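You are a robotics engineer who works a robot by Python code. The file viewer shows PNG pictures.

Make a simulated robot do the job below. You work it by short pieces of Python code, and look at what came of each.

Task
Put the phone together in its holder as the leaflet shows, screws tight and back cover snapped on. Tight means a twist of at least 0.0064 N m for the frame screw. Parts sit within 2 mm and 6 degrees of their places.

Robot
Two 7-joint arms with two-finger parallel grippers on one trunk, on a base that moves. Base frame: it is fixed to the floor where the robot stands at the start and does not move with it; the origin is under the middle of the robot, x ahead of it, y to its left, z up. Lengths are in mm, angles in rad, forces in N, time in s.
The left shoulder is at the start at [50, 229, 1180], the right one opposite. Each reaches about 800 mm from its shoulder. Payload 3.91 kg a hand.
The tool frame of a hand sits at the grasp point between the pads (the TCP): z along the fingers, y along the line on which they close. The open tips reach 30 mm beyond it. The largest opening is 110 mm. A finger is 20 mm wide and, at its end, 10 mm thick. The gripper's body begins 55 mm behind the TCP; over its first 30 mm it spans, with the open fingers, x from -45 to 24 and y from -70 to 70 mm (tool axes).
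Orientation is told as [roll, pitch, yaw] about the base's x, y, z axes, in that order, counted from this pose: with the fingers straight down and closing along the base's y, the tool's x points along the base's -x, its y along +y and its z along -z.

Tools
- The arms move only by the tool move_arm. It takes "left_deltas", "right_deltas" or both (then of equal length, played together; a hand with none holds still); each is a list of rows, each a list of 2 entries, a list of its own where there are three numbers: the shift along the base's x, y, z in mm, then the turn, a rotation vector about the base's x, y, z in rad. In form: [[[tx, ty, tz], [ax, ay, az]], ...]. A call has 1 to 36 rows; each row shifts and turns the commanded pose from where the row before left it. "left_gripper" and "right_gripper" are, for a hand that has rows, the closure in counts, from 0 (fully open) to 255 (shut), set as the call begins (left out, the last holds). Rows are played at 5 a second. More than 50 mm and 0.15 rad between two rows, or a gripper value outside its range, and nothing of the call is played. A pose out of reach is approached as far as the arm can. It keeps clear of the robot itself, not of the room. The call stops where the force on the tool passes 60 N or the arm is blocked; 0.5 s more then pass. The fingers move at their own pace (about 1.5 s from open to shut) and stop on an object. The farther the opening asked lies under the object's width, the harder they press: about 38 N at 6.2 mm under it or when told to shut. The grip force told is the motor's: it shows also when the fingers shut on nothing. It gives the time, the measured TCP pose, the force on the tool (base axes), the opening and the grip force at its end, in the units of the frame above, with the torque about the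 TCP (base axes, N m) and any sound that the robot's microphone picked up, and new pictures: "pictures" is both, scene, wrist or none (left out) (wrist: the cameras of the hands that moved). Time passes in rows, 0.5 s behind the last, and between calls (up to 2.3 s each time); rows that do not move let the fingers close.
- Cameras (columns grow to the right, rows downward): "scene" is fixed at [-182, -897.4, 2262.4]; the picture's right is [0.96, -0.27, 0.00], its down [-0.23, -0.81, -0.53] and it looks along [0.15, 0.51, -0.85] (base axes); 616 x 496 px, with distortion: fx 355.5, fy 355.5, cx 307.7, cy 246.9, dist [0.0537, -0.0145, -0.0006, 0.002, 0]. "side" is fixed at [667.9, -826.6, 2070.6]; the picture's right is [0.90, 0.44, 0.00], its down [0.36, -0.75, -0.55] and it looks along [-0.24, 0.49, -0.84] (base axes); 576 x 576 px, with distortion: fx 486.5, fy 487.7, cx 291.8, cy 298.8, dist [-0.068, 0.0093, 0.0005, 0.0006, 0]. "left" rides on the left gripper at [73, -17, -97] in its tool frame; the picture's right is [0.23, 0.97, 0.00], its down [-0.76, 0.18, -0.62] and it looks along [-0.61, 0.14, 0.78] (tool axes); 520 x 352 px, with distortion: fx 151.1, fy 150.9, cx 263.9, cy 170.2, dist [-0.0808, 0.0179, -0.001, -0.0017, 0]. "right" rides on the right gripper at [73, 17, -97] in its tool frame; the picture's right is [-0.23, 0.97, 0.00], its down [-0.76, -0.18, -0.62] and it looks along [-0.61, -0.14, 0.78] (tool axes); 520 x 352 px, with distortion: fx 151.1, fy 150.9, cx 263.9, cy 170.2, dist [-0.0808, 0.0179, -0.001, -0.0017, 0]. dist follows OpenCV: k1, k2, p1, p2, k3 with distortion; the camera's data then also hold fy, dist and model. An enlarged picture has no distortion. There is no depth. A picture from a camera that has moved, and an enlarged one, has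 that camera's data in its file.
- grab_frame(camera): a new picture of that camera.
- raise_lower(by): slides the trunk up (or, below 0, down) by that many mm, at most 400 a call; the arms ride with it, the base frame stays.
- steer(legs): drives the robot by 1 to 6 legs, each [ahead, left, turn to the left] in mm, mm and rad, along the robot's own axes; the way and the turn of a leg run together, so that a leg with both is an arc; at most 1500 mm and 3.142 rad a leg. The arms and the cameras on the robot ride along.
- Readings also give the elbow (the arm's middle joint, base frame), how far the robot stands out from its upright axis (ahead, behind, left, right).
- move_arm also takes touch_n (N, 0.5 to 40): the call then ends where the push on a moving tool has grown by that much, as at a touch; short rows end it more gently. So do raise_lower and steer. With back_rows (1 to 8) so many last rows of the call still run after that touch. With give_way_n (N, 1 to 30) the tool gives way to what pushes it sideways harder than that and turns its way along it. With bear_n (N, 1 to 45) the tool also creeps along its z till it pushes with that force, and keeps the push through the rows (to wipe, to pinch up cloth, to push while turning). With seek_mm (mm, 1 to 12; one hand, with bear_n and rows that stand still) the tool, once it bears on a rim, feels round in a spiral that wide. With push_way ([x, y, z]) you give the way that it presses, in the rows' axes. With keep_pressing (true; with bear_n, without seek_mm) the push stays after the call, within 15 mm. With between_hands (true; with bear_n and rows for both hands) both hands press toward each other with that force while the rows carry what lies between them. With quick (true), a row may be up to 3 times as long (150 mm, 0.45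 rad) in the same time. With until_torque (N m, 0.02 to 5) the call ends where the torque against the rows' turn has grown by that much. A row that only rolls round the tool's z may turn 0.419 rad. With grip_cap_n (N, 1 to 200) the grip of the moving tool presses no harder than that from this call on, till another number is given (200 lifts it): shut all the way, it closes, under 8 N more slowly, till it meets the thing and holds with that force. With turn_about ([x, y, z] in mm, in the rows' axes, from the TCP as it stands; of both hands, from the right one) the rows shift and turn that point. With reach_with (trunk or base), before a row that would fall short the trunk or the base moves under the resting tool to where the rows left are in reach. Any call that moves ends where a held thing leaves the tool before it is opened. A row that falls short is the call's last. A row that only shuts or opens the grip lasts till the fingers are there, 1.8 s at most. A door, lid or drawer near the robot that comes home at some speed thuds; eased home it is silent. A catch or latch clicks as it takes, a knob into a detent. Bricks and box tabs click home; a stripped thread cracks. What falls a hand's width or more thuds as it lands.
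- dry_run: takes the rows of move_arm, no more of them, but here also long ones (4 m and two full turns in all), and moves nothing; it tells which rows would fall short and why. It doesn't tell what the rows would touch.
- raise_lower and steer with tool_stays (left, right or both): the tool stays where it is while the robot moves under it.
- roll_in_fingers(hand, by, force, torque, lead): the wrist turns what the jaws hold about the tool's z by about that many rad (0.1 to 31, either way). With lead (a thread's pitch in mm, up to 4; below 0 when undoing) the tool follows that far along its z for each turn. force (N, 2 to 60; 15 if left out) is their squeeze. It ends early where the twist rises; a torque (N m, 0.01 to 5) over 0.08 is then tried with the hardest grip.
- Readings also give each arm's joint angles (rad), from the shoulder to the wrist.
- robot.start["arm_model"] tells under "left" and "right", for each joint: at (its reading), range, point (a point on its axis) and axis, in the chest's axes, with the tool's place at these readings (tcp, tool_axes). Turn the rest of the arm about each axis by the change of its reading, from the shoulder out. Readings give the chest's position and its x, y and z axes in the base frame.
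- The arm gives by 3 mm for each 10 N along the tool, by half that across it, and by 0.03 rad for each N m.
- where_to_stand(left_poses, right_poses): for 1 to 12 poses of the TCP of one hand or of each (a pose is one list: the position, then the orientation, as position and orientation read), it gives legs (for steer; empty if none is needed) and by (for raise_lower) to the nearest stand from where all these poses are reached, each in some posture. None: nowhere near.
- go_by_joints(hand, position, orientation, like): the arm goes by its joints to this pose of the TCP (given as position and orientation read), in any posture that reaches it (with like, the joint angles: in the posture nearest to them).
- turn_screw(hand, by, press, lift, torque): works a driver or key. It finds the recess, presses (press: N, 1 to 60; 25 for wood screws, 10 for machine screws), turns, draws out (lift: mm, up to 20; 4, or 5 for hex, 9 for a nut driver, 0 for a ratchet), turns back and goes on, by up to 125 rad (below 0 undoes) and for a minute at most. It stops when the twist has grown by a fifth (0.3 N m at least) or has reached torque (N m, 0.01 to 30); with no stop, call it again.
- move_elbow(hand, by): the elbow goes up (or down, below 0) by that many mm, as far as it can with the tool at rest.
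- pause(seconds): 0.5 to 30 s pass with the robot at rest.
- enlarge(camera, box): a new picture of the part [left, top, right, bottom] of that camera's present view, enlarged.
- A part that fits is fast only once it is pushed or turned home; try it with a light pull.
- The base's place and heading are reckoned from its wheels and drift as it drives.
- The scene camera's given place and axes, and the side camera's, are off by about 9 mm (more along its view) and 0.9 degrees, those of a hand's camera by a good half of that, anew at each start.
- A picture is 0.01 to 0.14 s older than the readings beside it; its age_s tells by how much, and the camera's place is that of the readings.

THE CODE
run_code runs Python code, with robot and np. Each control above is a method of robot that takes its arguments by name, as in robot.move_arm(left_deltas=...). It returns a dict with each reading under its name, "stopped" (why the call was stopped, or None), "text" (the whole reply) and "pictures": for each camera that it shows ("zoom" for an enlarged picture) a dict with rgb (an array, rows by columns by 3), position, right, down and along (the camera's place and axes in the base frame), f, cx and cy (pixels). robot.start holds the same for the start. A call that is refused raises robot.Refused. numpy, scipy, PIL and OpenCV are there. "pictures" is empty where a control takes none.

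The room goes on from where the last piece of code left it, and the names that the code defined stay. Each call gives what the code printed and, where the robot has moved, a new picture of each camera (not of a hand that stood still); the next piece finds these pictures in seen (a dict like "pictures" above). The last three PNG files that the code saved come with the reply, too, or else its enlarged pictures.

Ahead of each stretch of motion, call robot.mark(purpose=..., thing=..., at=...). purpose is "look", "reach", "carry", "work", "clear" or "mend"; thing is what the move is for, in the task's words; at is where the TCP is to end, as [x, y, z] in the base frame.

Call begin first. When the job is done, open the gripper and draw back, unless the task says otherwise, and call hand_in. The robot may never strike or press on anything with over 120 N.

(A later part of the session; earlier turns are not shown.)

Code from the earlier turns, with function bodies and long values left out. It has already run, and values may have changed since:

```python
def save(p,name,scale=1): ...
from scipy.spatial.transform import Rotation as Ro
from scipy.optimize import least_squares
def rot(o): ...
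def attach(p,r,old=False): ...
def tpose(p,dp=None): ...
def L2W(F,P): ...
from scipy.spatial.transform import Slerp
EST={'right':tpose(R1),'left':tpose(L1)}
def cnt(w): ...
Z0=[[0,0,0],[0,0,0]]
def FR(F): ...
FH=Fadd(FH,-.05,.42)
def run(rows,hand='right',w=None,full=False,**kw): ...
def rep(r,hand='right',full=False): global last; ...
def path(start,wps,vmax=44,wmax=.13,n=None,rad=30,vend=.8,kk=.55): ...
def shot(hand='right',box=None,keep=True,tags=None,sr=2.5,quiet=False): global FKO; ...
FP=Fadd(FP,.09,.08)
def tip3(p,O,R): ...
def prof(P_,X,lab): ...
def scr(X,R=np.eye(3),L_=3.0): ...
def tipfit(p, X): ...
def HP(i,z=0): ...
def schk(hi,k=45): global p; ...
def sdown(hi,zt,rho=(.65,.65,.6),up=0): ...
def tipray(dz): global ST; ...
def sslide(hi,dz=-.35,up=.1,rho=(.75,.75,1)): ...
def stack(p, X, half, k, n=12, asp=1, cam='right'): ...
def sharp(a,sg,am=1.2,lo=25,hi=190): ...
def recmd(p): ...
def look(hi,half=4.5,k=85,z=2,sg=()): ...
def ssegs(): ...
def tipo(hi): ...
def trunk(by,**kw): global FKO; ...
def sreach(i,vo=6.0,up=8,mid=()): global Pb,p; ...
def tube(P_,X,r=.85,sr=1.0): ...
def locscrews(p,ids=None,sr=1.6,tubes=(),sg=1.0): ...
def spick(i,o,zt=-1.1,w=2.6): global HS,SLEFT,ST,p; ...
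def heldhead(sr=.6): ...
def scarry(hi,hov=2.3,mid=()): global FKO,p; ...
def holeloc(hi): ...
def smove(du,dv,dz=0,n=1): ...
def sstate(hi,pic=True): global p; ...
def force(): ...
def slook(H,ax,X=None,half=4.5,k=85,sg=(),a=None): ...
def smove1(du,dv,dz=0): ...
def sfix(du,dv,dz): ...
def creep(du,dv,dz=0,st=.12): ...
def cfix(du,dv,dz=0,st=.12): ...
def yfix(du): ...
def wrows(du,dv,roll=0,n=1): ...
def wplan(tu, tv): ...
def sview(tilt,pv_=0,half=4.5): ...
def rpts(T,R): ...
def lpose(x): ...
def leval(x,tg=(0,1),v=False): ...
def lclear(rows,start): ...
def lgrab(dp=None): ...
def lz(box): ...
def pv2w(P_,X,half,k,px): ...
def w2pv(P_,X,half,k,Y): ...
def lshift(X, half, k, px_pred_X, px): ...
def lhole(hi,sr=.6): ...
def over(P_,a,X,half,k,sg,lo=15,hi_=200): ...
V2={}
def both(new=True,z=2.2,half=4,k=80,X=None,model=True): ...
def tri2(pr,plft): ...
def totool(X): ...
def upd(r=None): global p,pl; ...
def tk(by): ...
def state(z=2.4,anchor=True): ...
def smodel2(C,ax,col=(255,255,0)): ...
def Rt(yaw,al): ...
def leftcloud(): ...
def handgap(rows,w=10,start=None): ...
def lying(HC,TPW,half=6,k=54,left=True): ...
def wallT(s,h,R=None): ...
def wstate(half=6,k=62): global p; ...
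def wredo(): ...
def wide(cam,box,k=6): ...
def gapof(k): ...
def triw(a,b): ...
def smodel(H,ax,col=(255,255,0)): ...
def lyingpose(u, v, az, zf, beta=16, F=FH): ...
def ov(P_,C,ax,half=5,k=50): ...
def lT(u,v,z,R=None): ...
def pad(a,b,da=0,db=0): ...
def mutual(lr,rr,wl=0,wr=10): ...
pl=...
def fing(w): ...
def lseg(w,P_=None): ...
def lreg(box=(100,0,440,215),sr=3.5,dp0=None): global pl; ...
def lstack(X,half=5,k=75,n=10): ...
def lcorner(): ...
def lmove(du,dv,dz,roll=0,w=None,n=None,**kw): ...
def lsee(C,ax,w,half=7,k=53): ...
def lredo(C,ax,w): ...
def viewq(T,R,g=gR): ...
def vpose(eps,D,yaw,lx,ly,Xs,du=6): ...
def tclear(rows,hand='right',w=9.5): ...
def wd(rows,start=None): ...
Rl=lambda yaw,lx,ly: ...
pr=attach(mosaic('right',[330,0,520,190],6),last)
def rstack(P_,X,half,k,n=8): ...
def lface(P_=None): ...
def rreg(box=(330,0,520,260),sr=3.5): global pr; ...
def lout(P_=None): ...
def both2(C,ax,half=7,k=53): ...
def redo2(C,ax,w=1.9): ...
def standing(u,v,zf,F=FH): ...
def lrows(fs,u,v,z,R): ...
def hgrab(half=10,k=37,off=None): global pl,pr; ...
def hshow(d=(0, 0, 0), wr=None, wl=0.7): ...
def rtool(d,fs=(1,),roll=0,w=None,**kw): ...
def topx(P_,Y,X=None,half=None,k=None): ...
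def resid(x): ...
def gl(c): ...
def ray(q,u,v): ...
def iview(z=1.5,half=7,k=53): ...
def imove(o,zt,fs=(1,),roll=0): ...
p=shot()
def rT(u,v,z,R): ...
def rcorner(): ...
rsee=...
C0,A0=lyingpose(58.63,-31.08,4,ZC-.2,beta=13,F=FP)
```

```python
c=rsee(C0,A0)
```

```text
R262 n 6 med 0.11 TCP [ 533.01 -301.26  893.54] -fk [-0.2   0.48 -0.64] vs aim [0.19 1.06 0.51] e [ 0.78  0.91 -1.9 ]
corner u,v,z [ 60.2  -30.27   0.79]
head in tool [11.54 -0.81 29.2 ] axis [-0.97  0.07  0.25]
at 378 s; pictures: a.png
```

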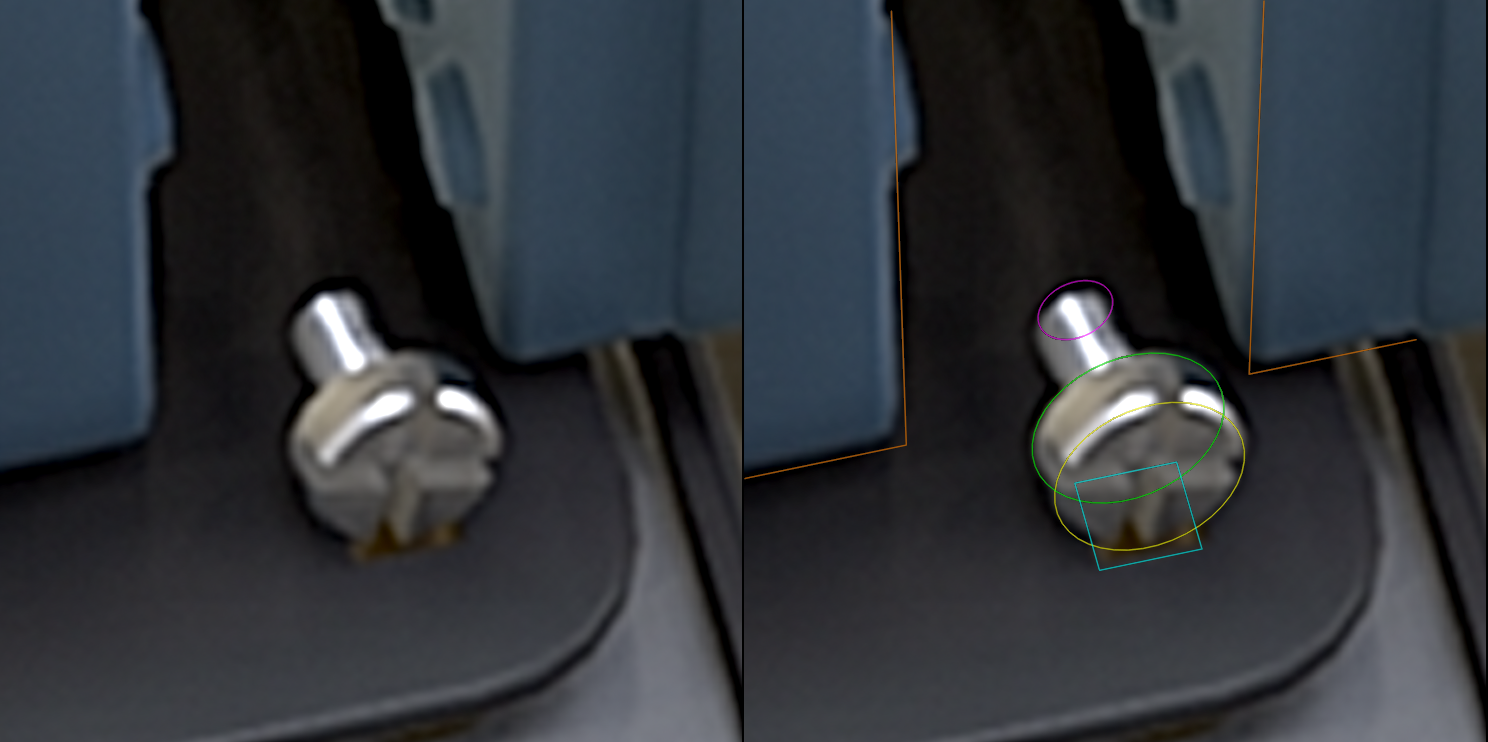

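```python
robot.mark(purpose='reach',thing='frame screw',at=[533.0,-301.3,893.0])
EST['right']=(np.array(last['right_position']),rot(last['right_orientation']))
r=run([[[0,0,0],[0,0,.0175]]]*4+[Z0]*2)
c=rsee(C0,A0)
```

```text
t 378.9 pos [533.1, -302.7, 892.5] F [0.38, -0.15, -0.08] M [0.02, 0.03, 0.02] w 5.3 g 0.1
R263 n 6 med 0.22 TCP [ 532.88 -301.72  893.43] -fk [ 0.52  0.27 -0.19] vs aim [-0.52  0.58  0.83] e [ 0.66  0.45 -2.01]
corner u,v,z [ 60.67 -31.08   0.68]
head in tool [12.    0.13 29.07] axis [-0.97  0.    0.25]
at 379 s; pictures: scene, right, side, a.png
```

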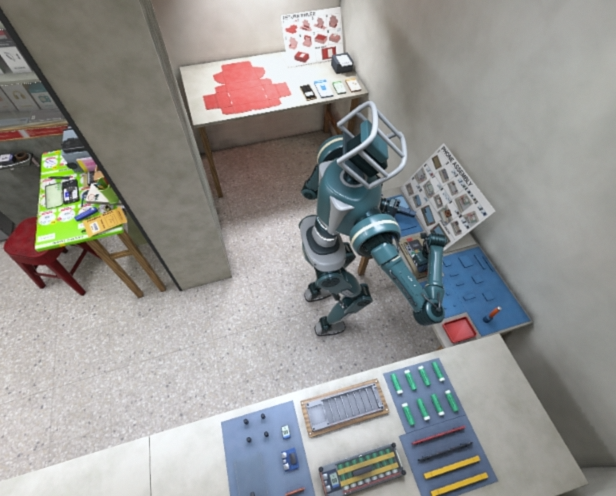

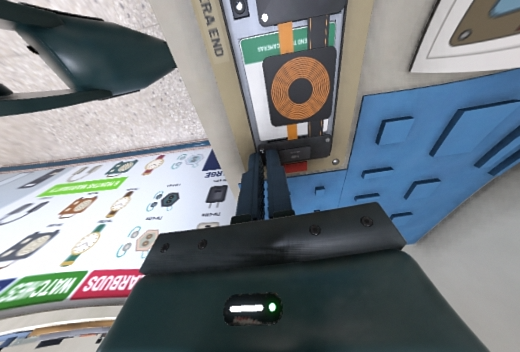

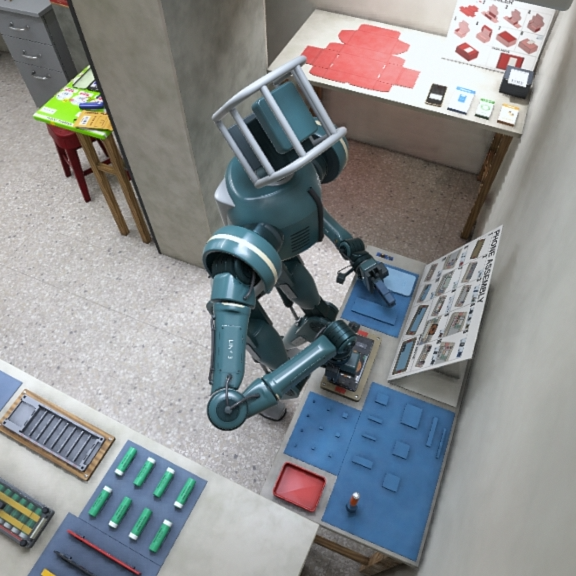

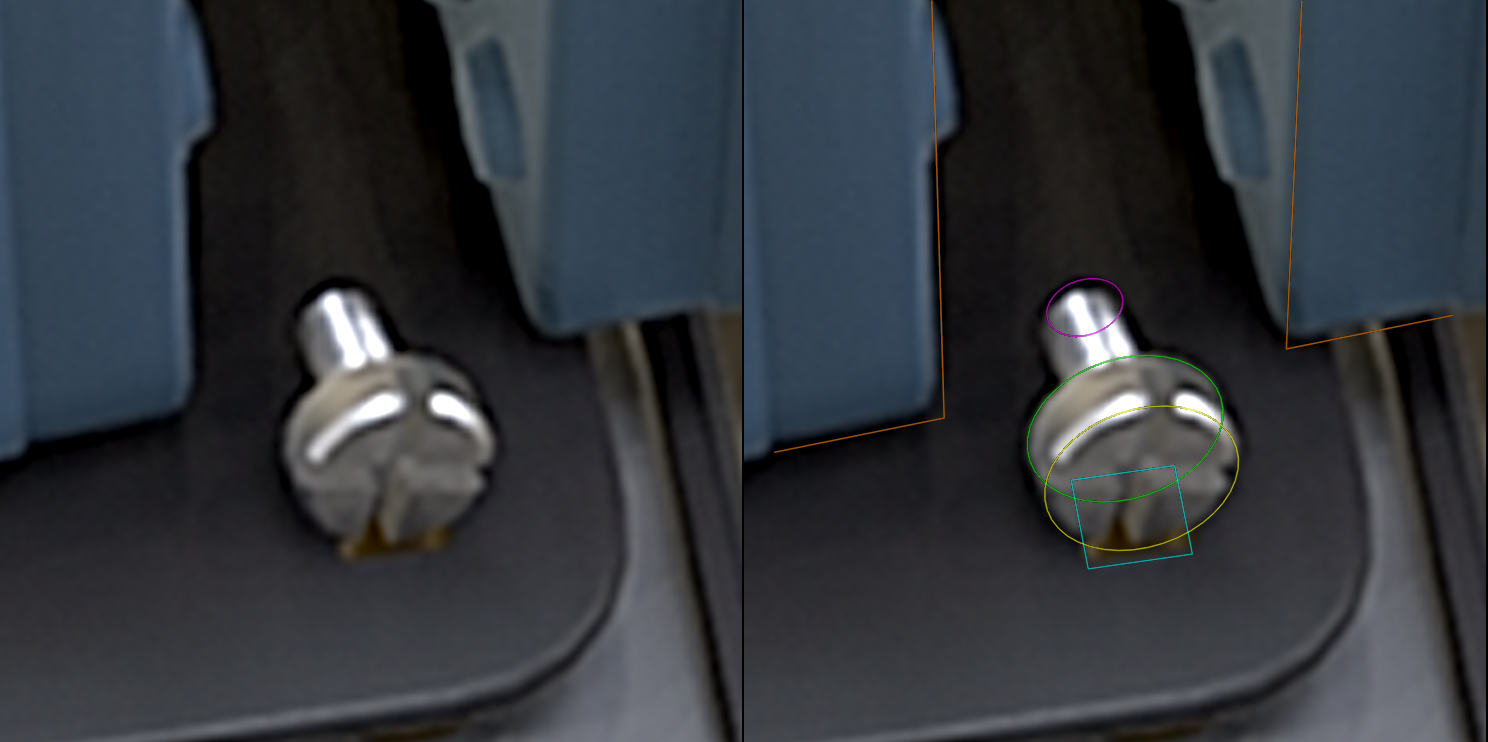

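```python
r=tk(-0.55)
c=rsee(C0,A0);print(last['right_force'])
```

```text
t 379.5 pos [533.3, -301.7, 892.7] F [-0.1, -0.6, 1.2] M [-0.01, -0.03, 0.02] w 5.3 g 0.1
R264 n 6 med 0.18 TCP [ 532.81 -301.8   892.77] -fk [0.14 0.8  0.45] vs aim [-0.59  0.5   0.72] e [ 0.58  0.37 -2.12]
corner u,v,z [ 60.76 -31.14   0.02]
head in tool [12.07  0.19 28.41] axis [-0.97  0.    0.25]
[-0.1, -0.6, 1.2]
at 380 s; pictures: scene, side, a.png
```

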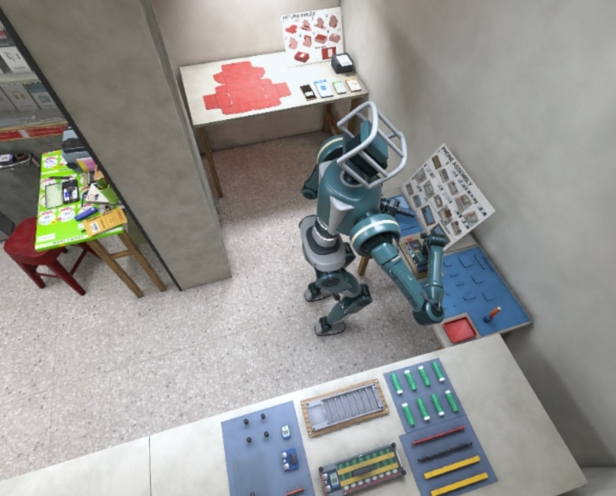

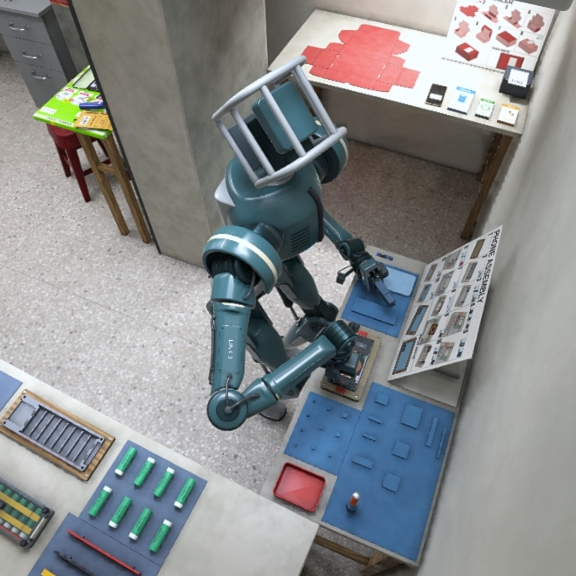

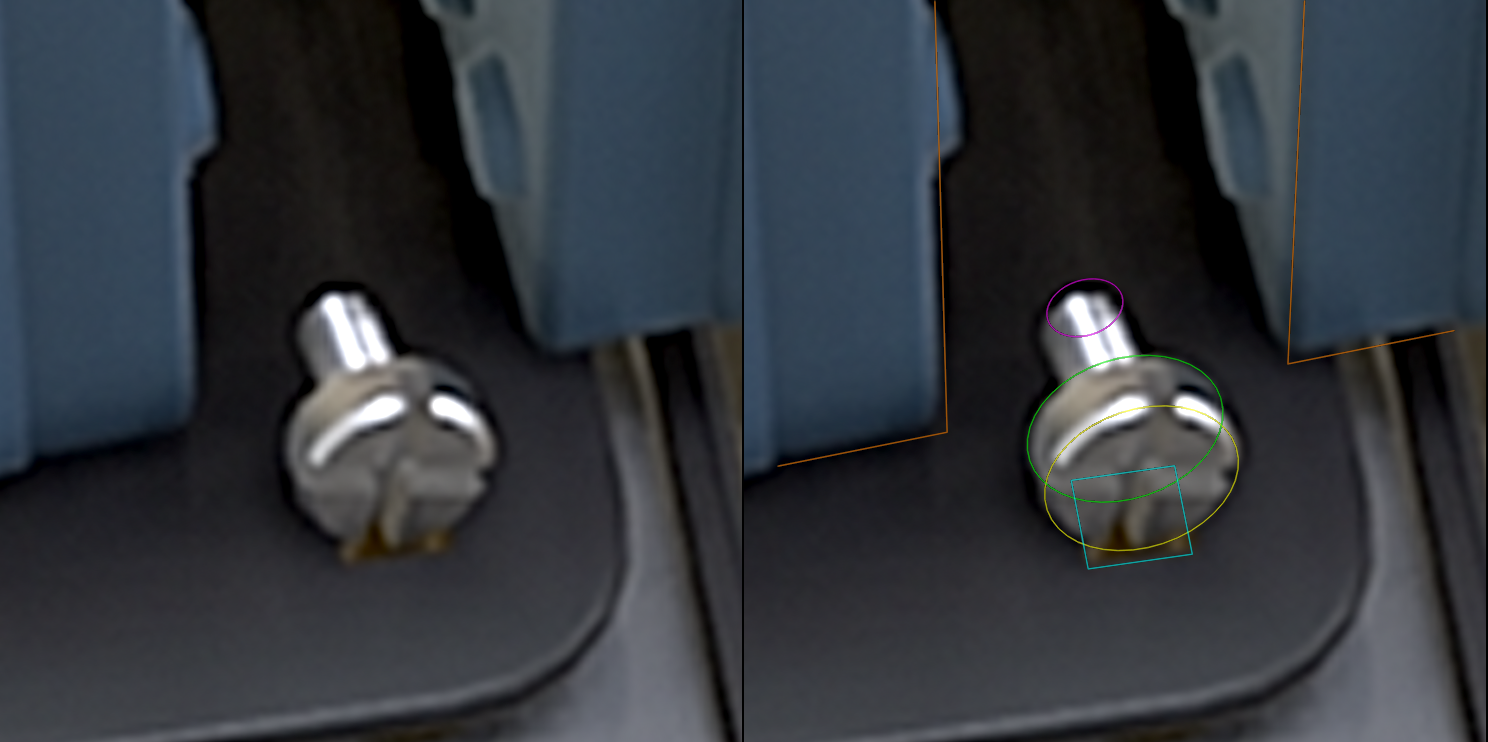

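```python
r=run([Z0]*7,right_gripper=255,grip_cap_n=15)
c=rsee(C0,A0,w=1.2);print(last['right_force'])
```

```text
t 381.3 pos [533.3, -301.7, 892.7] F [-0.11, -0.23, 0.5] M [-0.02, -0.03, -0.02] w 0.1 g 22.0
R265 n 6 med 0.20 TCP [ 532.8  -301.82  892.75] -fk [0.5 0.4 0.2] vs aim [-0.6   0.48  0.7 ] e [ 0.57  0.35 -2.14]
corner u,v,z [ 60.76 -31.15   0.01]
head in tool [12.07  0.21 28.4 ] axis [-0.97  0.    0.25]
[0.3, 0.0, -0.5]
at 381 s; pictures: scene, right, side, a.png
```

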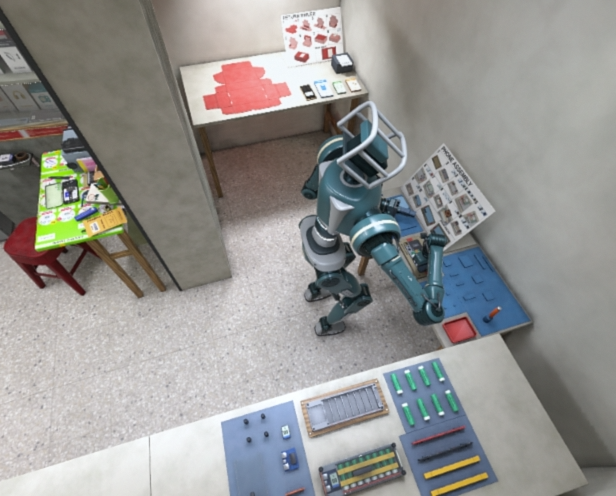

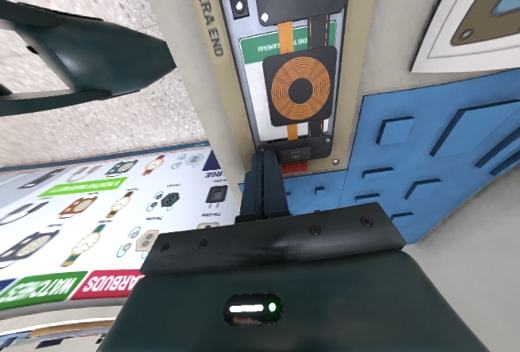

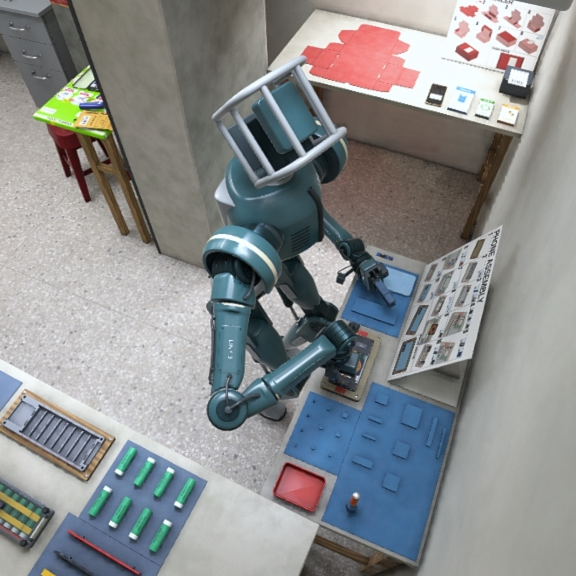

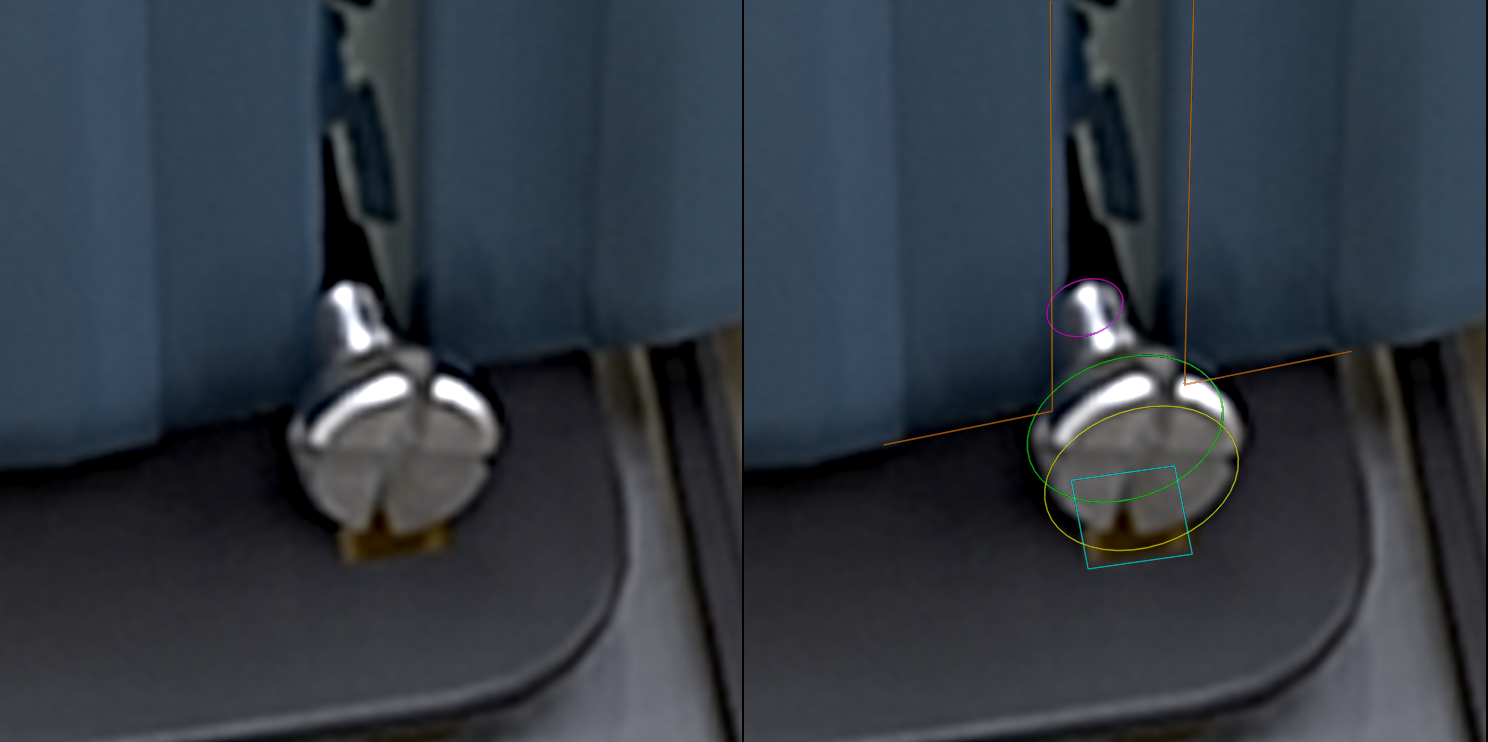

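```python
robot.mark(purpose='carry',thing='frame screw',at=[533.0,-301.8,901.0])
EST['right']=(np.array(last['right_position']),rot(last['right_orientation']))
T0_,R0_=tpose(p);HR=R0_.T@(C0-T0_)+[-.1,-.15,-.1];AR=R0_.T@A0
r=run([[[0,0,1.5],[0,0,0]],[[0,0,3],[0,0,0]],[[0,0,3.5],[0,0,0]],Z0])
p=shot();T_,R_=tpose(p);c=rsee(T_+R_@HR,R_@AR,w=1.0)
```

```text
t 382.3 pos [533.3, -301.4, 901.7] F [-0.7, -1.1, 0.0] M [0.0, -0.01, -0.03] w 0.2 g 22.3
R266 n 6 med 0.31 TCP [ 532.97 -301.6   901.37] -fk [-0.18  0.77 -0.21] vs aim [-0.33  0.1   0.67] e [ 0.74  0.57 -1.52]
R267 n 6 med 0.20 TCP [ 532.98 -301.6   901.38] -fk [-0.17  0.77 -0.2 ] vs aim [-0.32  0.1   0.68] e [ 0.75  0.57 -1.51]
corner u,v,z [ 60.57 -30.91   8.64]
head in tool [11.97  0.04 28.31] axis [-0.97  0.    0.25]
at 382 s; pictures: scene, right, side, a.png
```

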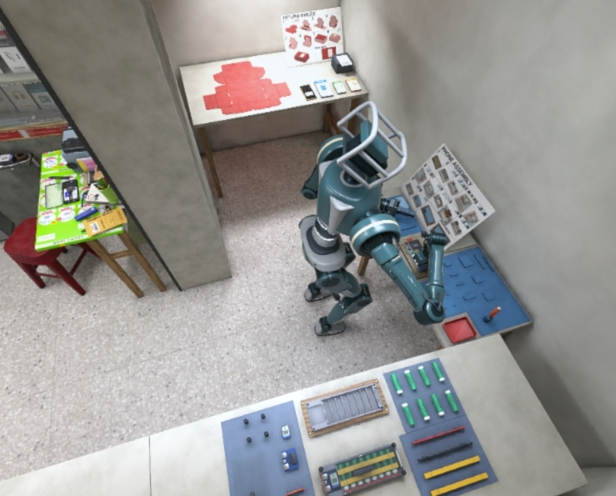

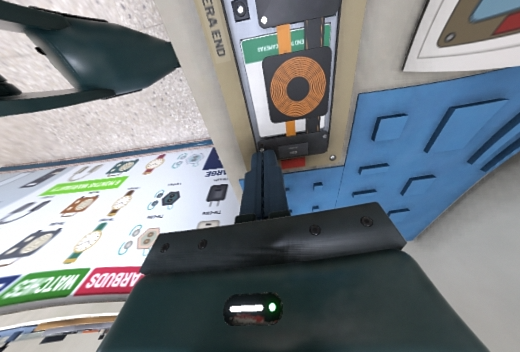

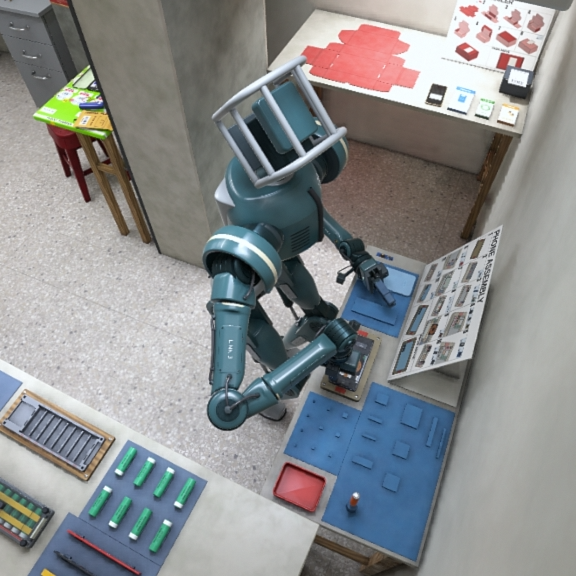

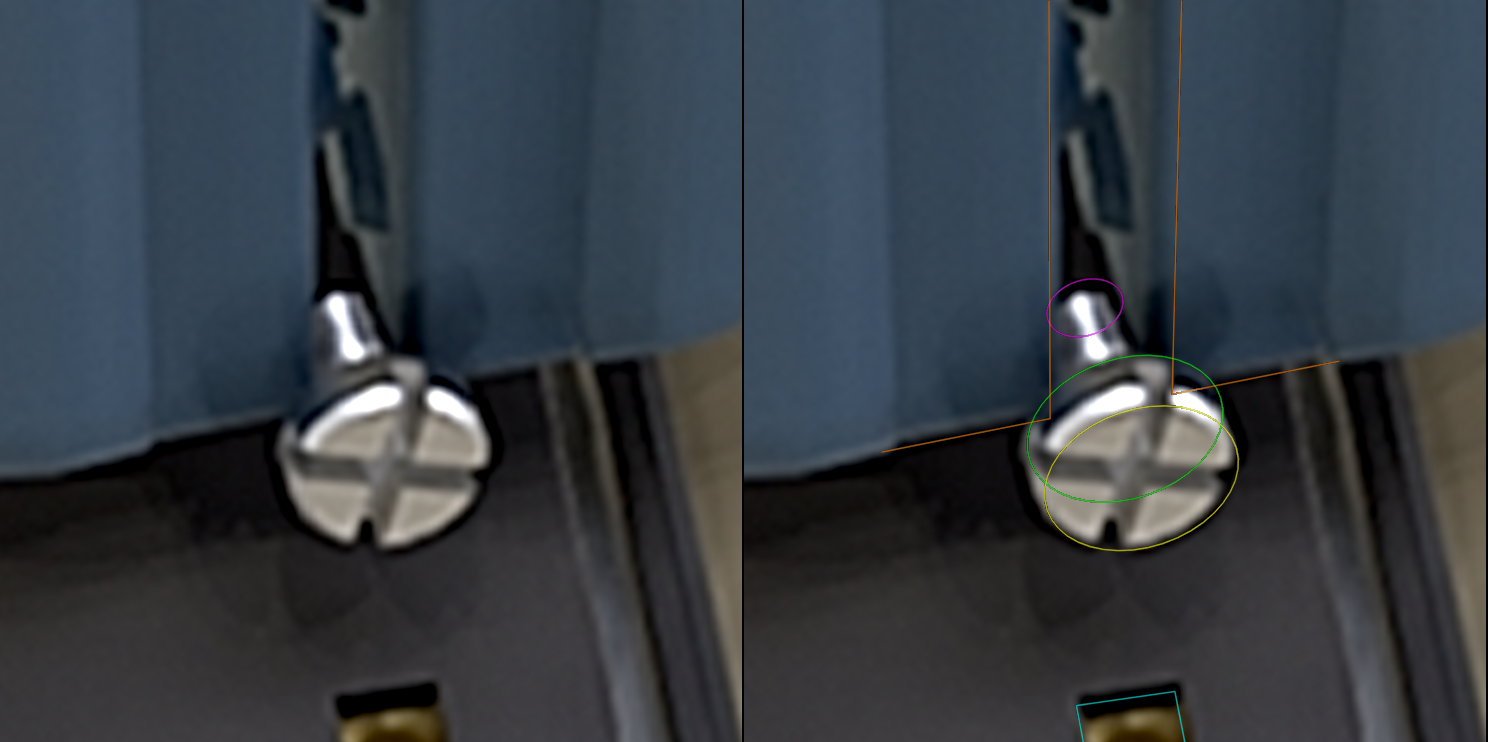

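```python
EST['left']=(np.array(last['left_position']),rot(last['left_orientation']));EST['right']=(np.array(last['right_position']),rot(last['right_orientation']))
XS=L2W(FH,[-138,0,876])[0];RRH=Rt(-87.3,-45);RLH=Rt(272.7,45)
TRH=XS-RRH@HR;HLw=np.array([8.,0,29.0]);TLH=XS-RLH@(HLw+[0,0,6])
print(TRH,TLH,EST['left'][0],EST['left'][1],'\n',RLH)
rr=path(EST['right'],[(np.array([538,-270,915.]),Rt(-87.3,-8)),(TRH+[0,-30,18],Rt(-87.3,-40)),(TRH,RRH)],vmax=30,wmax=.1)
lr=path(EST['left'],[(TLH+[0,25,28],RLH),(TLH,RLH)],vmax=30,wmax=.12)
print(len(rr),len(lr))
n=max(len(rr),len(lr));rr=rr+[Z0]*(n-len(rr)+2);lr=lr+[Z0]*(n-len(lr)+2)
mutual(lr,rr,8,1);tclear(rr,'right',1)
print(robot.dry_run(left_deltas=lr,right_deltas=rr)['text']);print(wd(rr))
```

```text
[ 554.74 -121.12  887.54] [552.55 -73.6  906.41] [579.8 -33.9 919.2] [[-0.58  0.16  0.8 ]
 [-0.77  0.21 -0.6 ]
 [-0.26 -0.97 -0.  ]] 
 [[-0.03  1.    0.03]
 [ 0.71  0.05 -0.71]
 [-0.71  0.   -0.71]]
13 22
hands / left-table / left-holder
[[99. 99. 99. 99. 99. 99. 99. 86. 61. 50. 45. 41. 39. 37. 35. 33. 29. 25. 19. 10.  6.  5.  5.  5.]
 [18. 18. 19. 21. 24. 28. 24. 22. 22. 23. 27. 31. 36. 41. 47. 54. 55. 51. 47. 40. 37. 36. 36. 36.]
 [82. 82. 81. 81. 80. 79. 77. 76. 75. 75. 74. 73. 71. 69. 68. 65. 62. 58. 52. 43. 39. 38. 38. 38.]]
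table / holder
[[31. 34. 37. 40. 39. 37. 36. 34. 30. 25. 20. 18. 17. 17. 17. 17. 17. 17. 17. 17. 17. 17. 17. 17.]
 [ 8. 11. 15. 17. 16. 14. 13. 12.  8.  6.  9.  9.  8.  8.  8.  8.  8.  8.  8.  8.  8.  8.  8.  8.]]
every row is in reach
wrist distance [281. 281. 282. 286. 291. 297. 304. 312. 322. 329. 333. 335. 336. 336. 336. 336. 336. 336. 336. 336. 336. 336. 336. 336.]
None
at 382 s; pictures: scene, side
```

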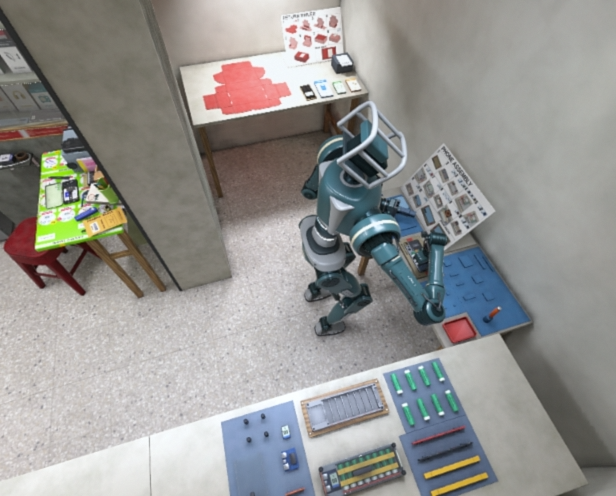

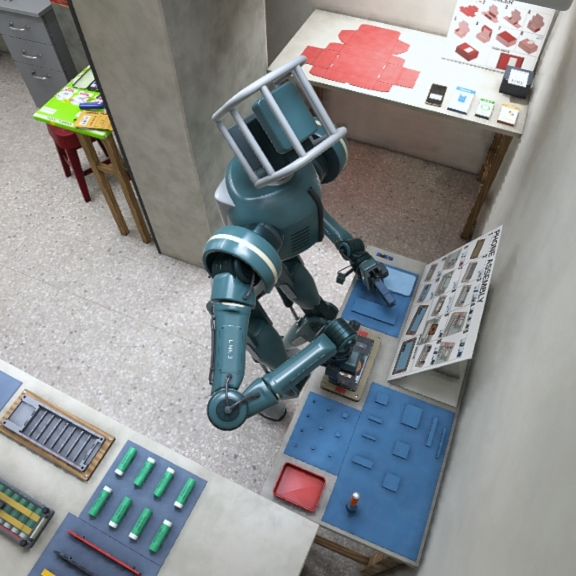

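```python
XS=L2W(FH,[-138,0,881])[0];TRH=XS-RRH@HR;TLH=XS-RLH@(HLw+[0,0,6])
rr=path(EST['right'],[(np.array([538,-270,922.]),Rt(-87.3,-8)),(TRH+[0,-35,20],Rt(-87.3,-38)),(TRH,RRH)],vmax=17,wmax=.07)
Rm=Slerp([0,1],Ro.from_matrix([EST['left'][1],RLH]))(.3).as_matrix()
lr=path(EST['left'],[(EST['left'][0]+[-8,-3,22],Rm),(TLH+[0,22,25],RLH),(TLH,RLH)],vmax=30,wmax=.135)
print(len(rr),len(lr))
n=max(len(rr),len(lr));rr=rr+[Z0]*(n-len(rr)+2);lr=lr+[Z0]*(n-len(lr)+2)
mutual(lr,rr,8,1);tclear(rr,'right',1)
t=robot.dry_run(left_deltas=lr,right_deltas=rr)['text'];print(t)
if 'every row is in reach' in t:
    robot.mark(purpose='carry',thing='frame screw',at=TRH.tolist())
    r=run(rr,left_deltas=lr,left_gripper=cnt(7.5));print(last['left_position'],last['left_gripper_width'],last['left_joint angles'],last['right_joint angles'])
def hgrabR(half=10,k=37):
    global pl,pr
    pl=attach(dict(robot.grab_frame(camera='left')['pictures']['left'],cam='left'),last);pr=attach(dict(robot.grab_frame(camera='right')['pictures']['right'],cam='right'),last)
    T2,R2=tpose(pr);X=T2+R2@HR
    V2.update(ra=rstack(pr,X,half,k,6),la=lstack(X,half,k,6),X=X,half=half,k=k,pl0=dict(pl),pr0=dict(pr))
def hshowR(d=(0,0,0),wr=.8,wl=None):
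    # d: error of the left hand's place relative to the right, in left tool axes
    wl=last['left_gripper_width'] if wl is None else wl;X,half,k=V2['X'],V2['half'],V2['k']
    T_,R_=tpose(V2['pl0']);T2,R2=tpose(V2['pr0']);C=T2+R2@HR;A=R2@AR;D=R_@np.array(d,float)
    fl=lambda s:[(T_+s+f@R_.T,(255,128,0)) for f in fing(wl)];fr=lambda s:[(T2+s+f@R2.T,(0,255,255)) for f in fing(wr)]
    a=over(V2['pr0'],V2['ra'],X,half,k,smodel2(C,A)+fl(D)+fr(0),12,200);b=over(V2['pl0'],V2['la'],X,half,k,smodel2(C-D,A)+fl(0)+fr(-D),12,200)
    save(np.vstack([a,b]),'a.png');h=R_.T@(C-T_-D);print('head in left tool',h,'axis',R_.T@A);return h
hgrabR();h=hshowR()
```

```text
17 20
hands / left-table / left-holder
[[99. 99. 99. 99. 99. 99. 99. 99. 99. 95. 76. 59. 47. 38. 31. 25. 19. 10.  7.  5.  5.  5.]
 [19. 21. 24. 31. 36. 37. 34. 34. 35. 38. 41. 45. 51. 57. 62. 56. 52. 46. 42. 41. 41. 41.]
 [83. 83. 84. 86. 87. 87. 86. 85. 84. 82. 80. 77. 74. 70. 66. 61. 56. 47. 43. 41. 41. 41.]]
table / holder
[[31. 34. 39. 44. 46. 46. 45. 44. 43. 42. 40. 36. 31. 26. 23. 22. 22. 22. 22. 22. 22. 22.]
 [ 8. 11. 16. 21. 23. 23. 22. 21. 20. 19. 17. 13.  8. 12. 13. 13. 13. 13. 13. 13. 13. 13.]]
every row is in reach
t 387.0 pos [554.4, -122.7, 891.4] F [0.33, -0.25, 0.16] M [-0.05, 0.01, -0.01] w 0.2 g 22.0
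[551.4, -75.7, 910.9] 8.8 [1.672, 0.555, -2.154, 2.136, -1.984, 0.3, -2.908] [0.513, 0.822, -0.88, 2.143, -1.766, 1.096, -0.67]
head in left tool [ 8.93  0.76 35.48] axis [0.25 0.01 0.97]
at 387 s; pictures: scene, right, left, side, a.png
```

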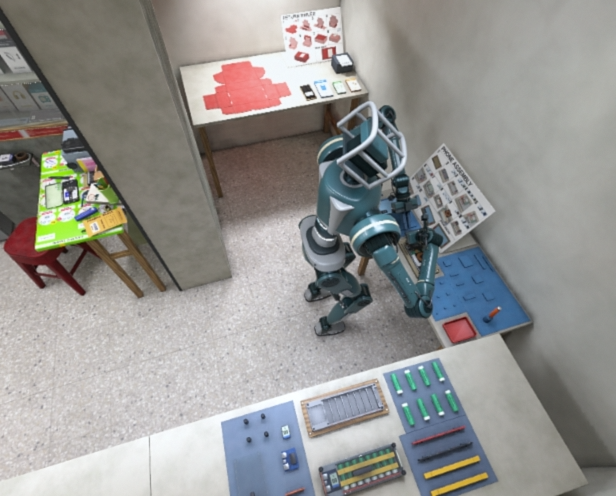

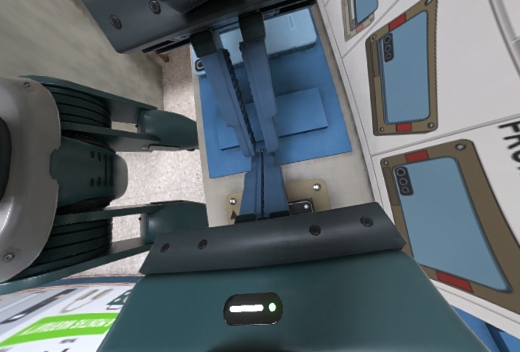

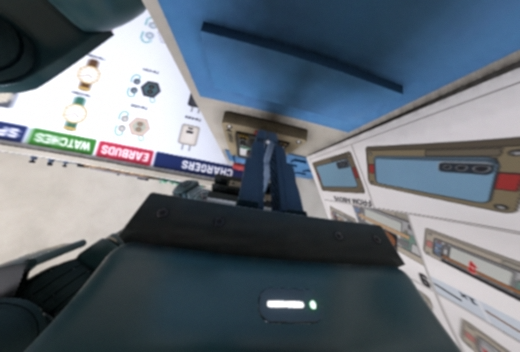

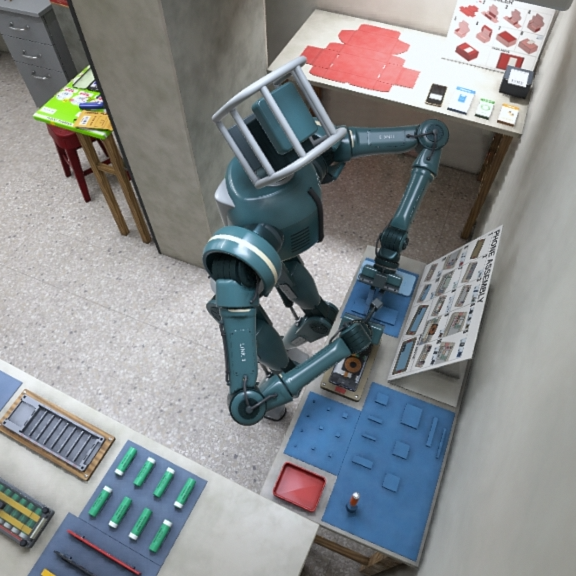

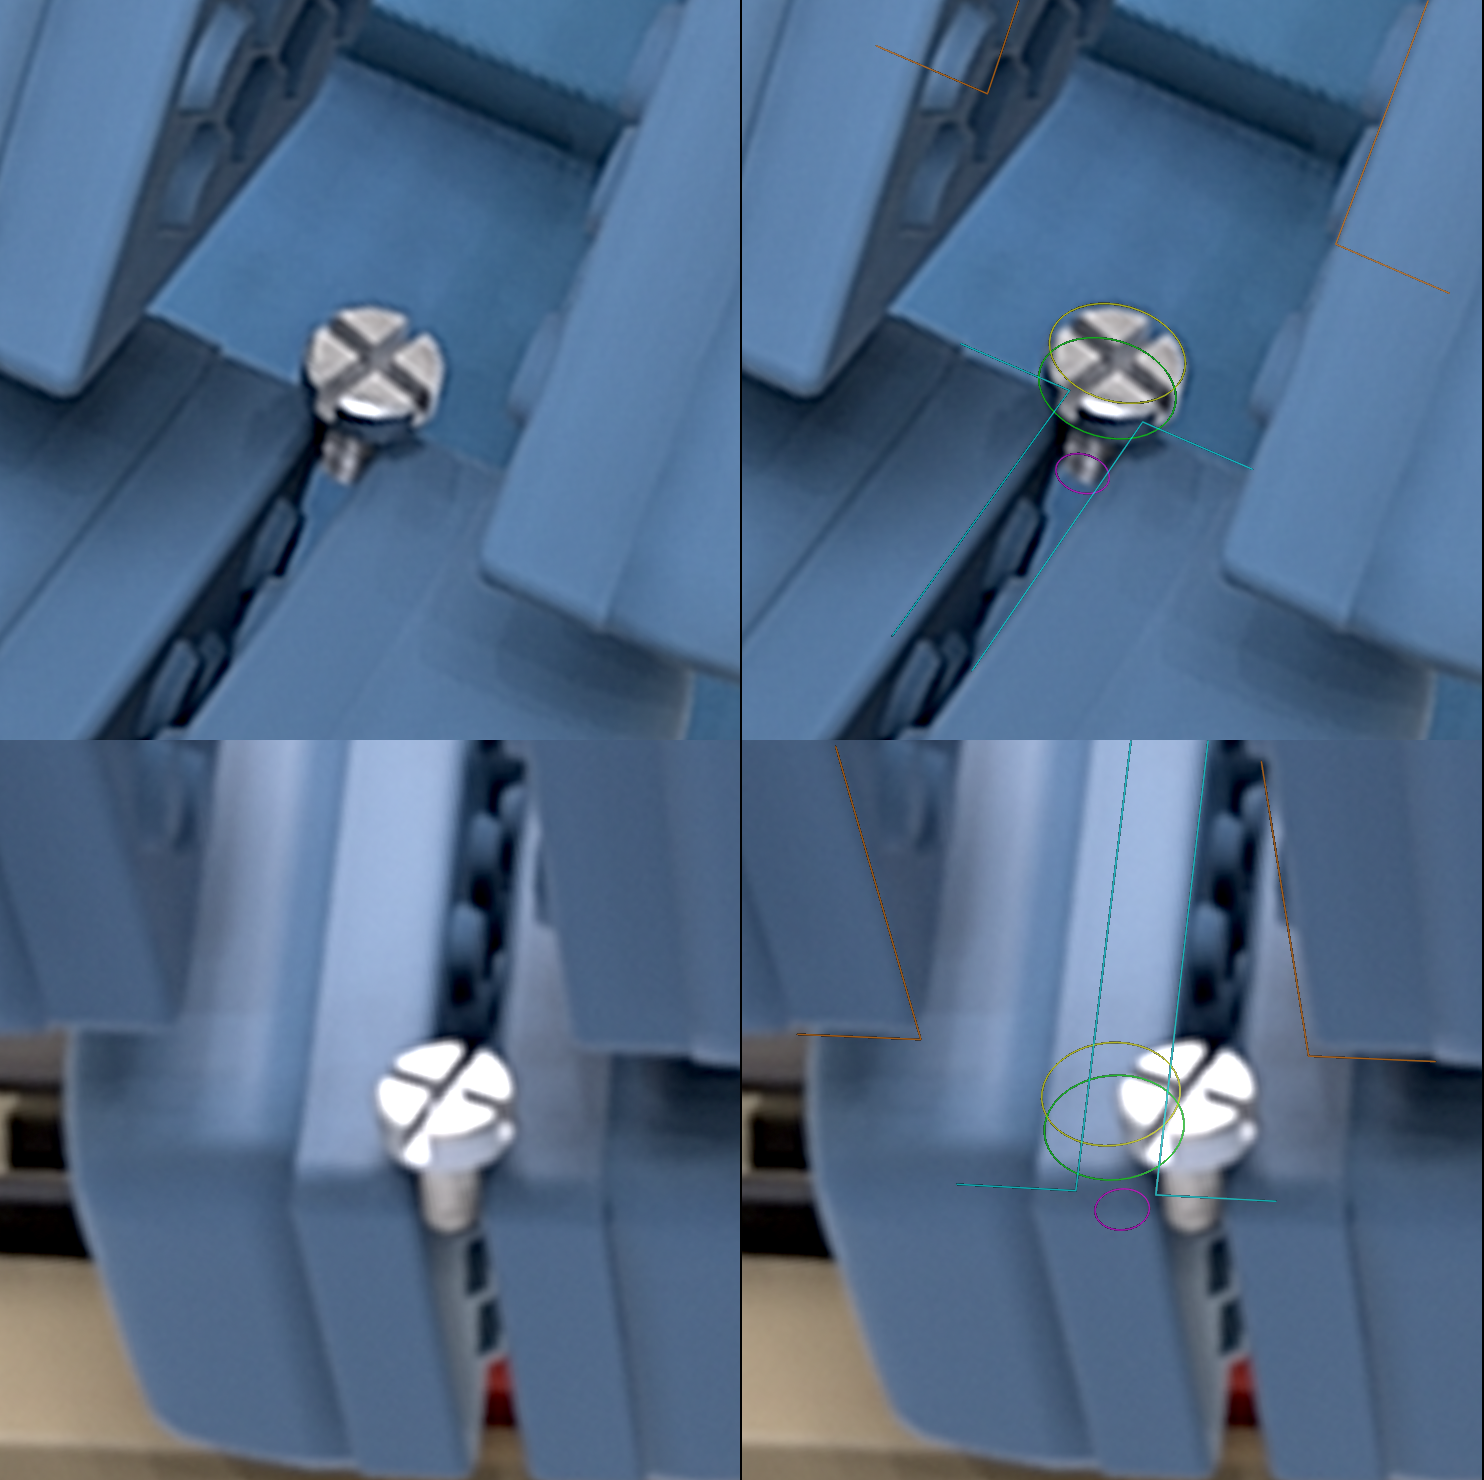

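```python
def hfit(lhead,rc,wl=None):
    # lhead: pixel of the head's top face centre in the left crop; rc: pixels of the left fingers' near inner corners in the right crop (-y, +y)
    wl=last['left_gripper_width'] if wl is None else wl
    T_,R_=tpose(V2['pl0']);T2,R2=tpose(V2['pr0']);C=T2+R2@(HR-.68*AR/np.linalg.norm(AR))
    def f(d):
        D=R_@d[:3];e=[topx(V2['pl0'],C-D)-lhead]
        for s,px in zip((-1,1),rc):
            if px is not None: e.append(.7*(topx(V2['pr0'],T_+D+R_@[-10.5,s*(wl/2+d[3]),29.9])-px))
        return np.concatenate(e+[[(d[3]-.7)*10]])
    s=least_squares(f,[0,0,0,.7]);print('d',s.x,'res',s.fun);return s.x[:3]
T_,R_=tpose(V2['pl0'])
for s in(-1,1): print(s,topx(V2['pr0'],T_+R_@[-10.5,s*5.1,29.9]),topx(V2['pr0'],T_+R_@[10.5,s*5.1,29.9]))
dH=hfit((446,353),((74,398),(480,574)));h=hshowR(dH)
```

```text
-1 [-28.18 421.9 ] [249.74  89.52]
1 [366.42 596.51] [596.83 239.34]
d [ 0.79  2.02 -1.28  0.81] res [ 4.08 -0.35 -1.89 -1.5  -2.94  0.11  1.07]
head in left tool [ 8.14 -1.26 36.76] axis [0.25 0.01 0.97]
at 387 s; pictures: a.png
```

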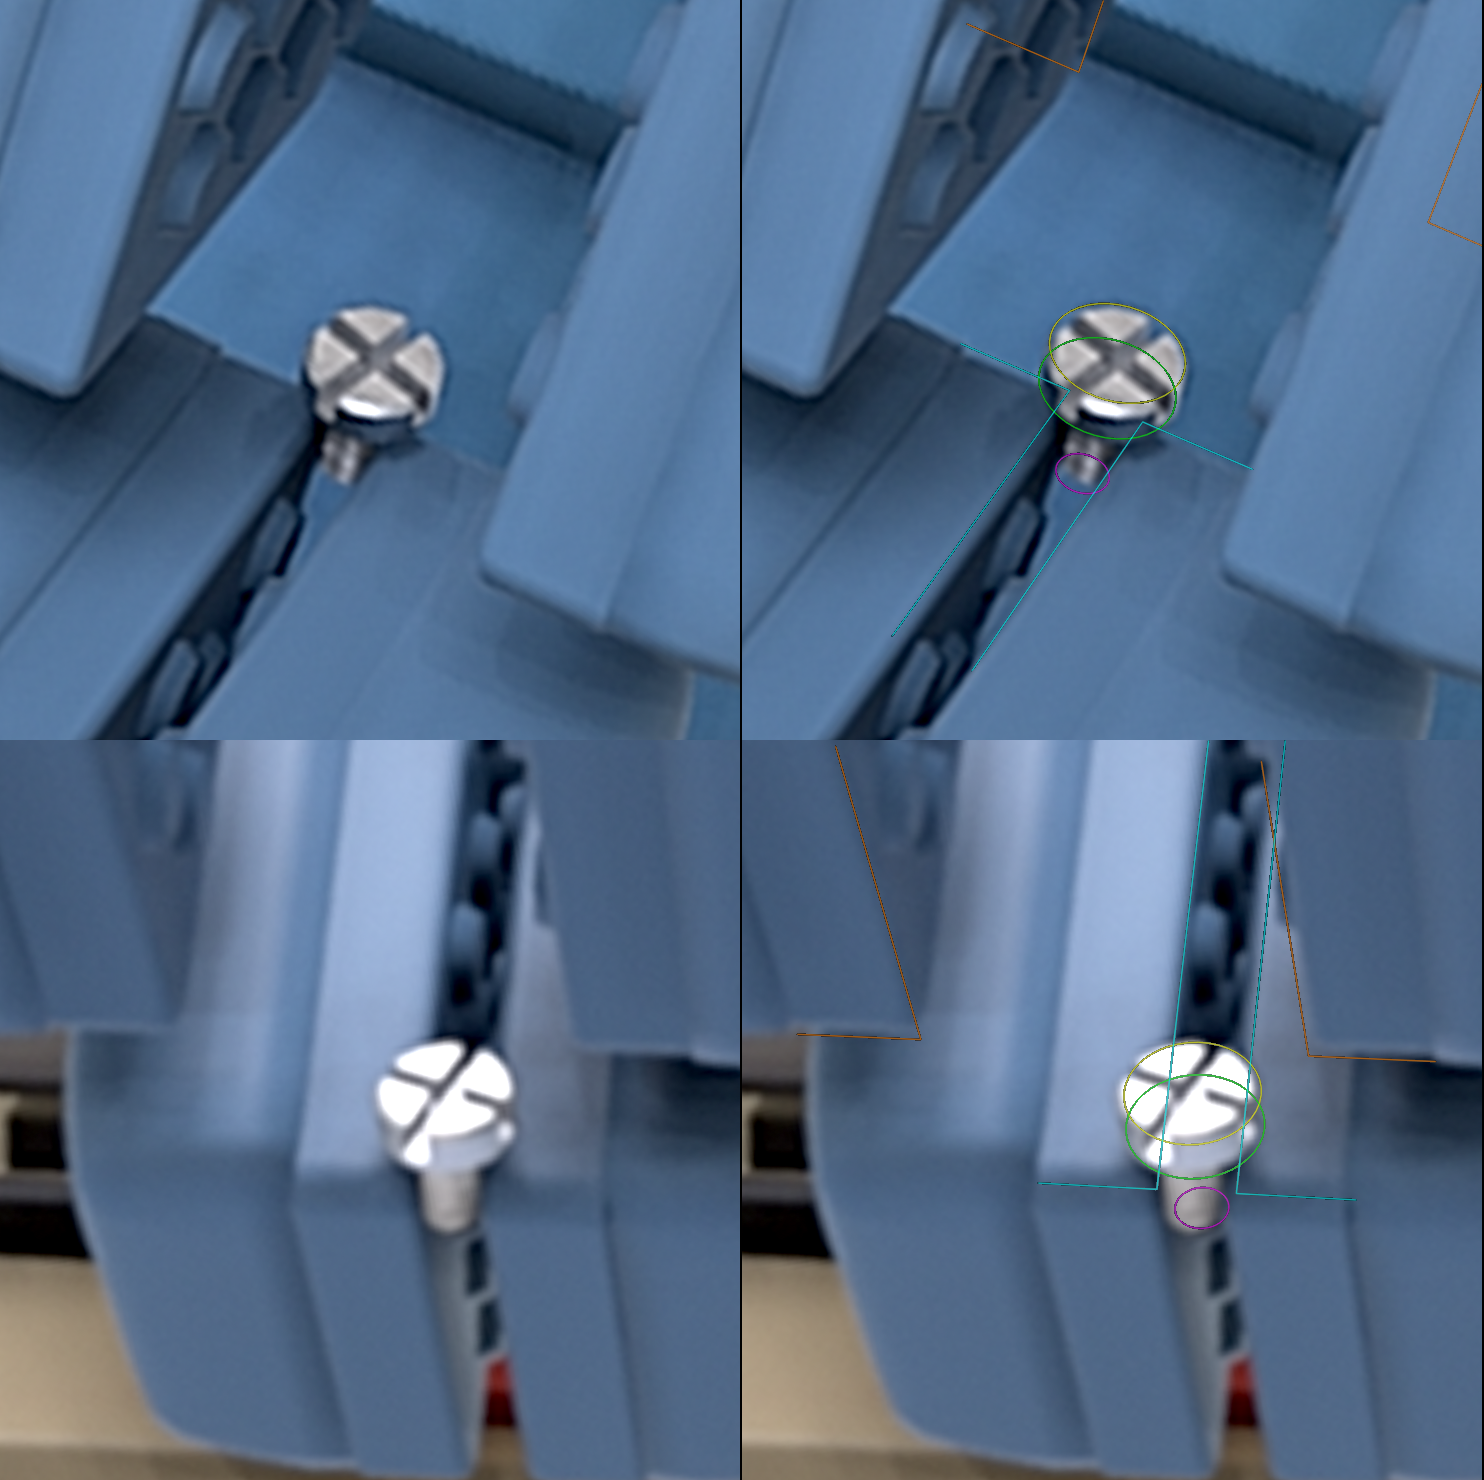

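```python
AR=np.array([-np.cos(np.radians(17)),0,np.sin(np.radians(17))])
def ltool(d,fs=(1,),roll=0,w=None,n=2,**kw):
    EST['left']=(np.array(last['left_position']),rot(last['left_orientation']));R=EST['left'][1];D=R@np.array(d,float)
    return run([[(D*f).tolist(),(R[:,2]*roll*f).tolist()] for f in fs]+[Z0]*n,hand='left',w=w,**kw)
robot.mark(purpose='reach',thing='frame screw',at=(XS-RLH@HLw).tolist())
r=ltool([0,-1.26,7.3],(.3,.35,.22,.13))
print(last['left_mean force'],last['right_mean force'],last['right_gripper_width'],last['right_grip_force'])
hgrabR();h=hshowR(dH)
```

```text
t 388.3 pos [552.1, -78.9, 904.8] F [0.07, 0.07, 0.21] M [-0.01, -0.01, -0.04] w 8.8 g 0.1
[0.07, 0.07, 0.21] [-0.07, 0.21, -0.32] 0.2 21.7
head in left tool [ 6.9  -1.16 29.86] axis [0.29 0.01 0.96]
at 388 s; pictures: scene, left, side, a.png
```

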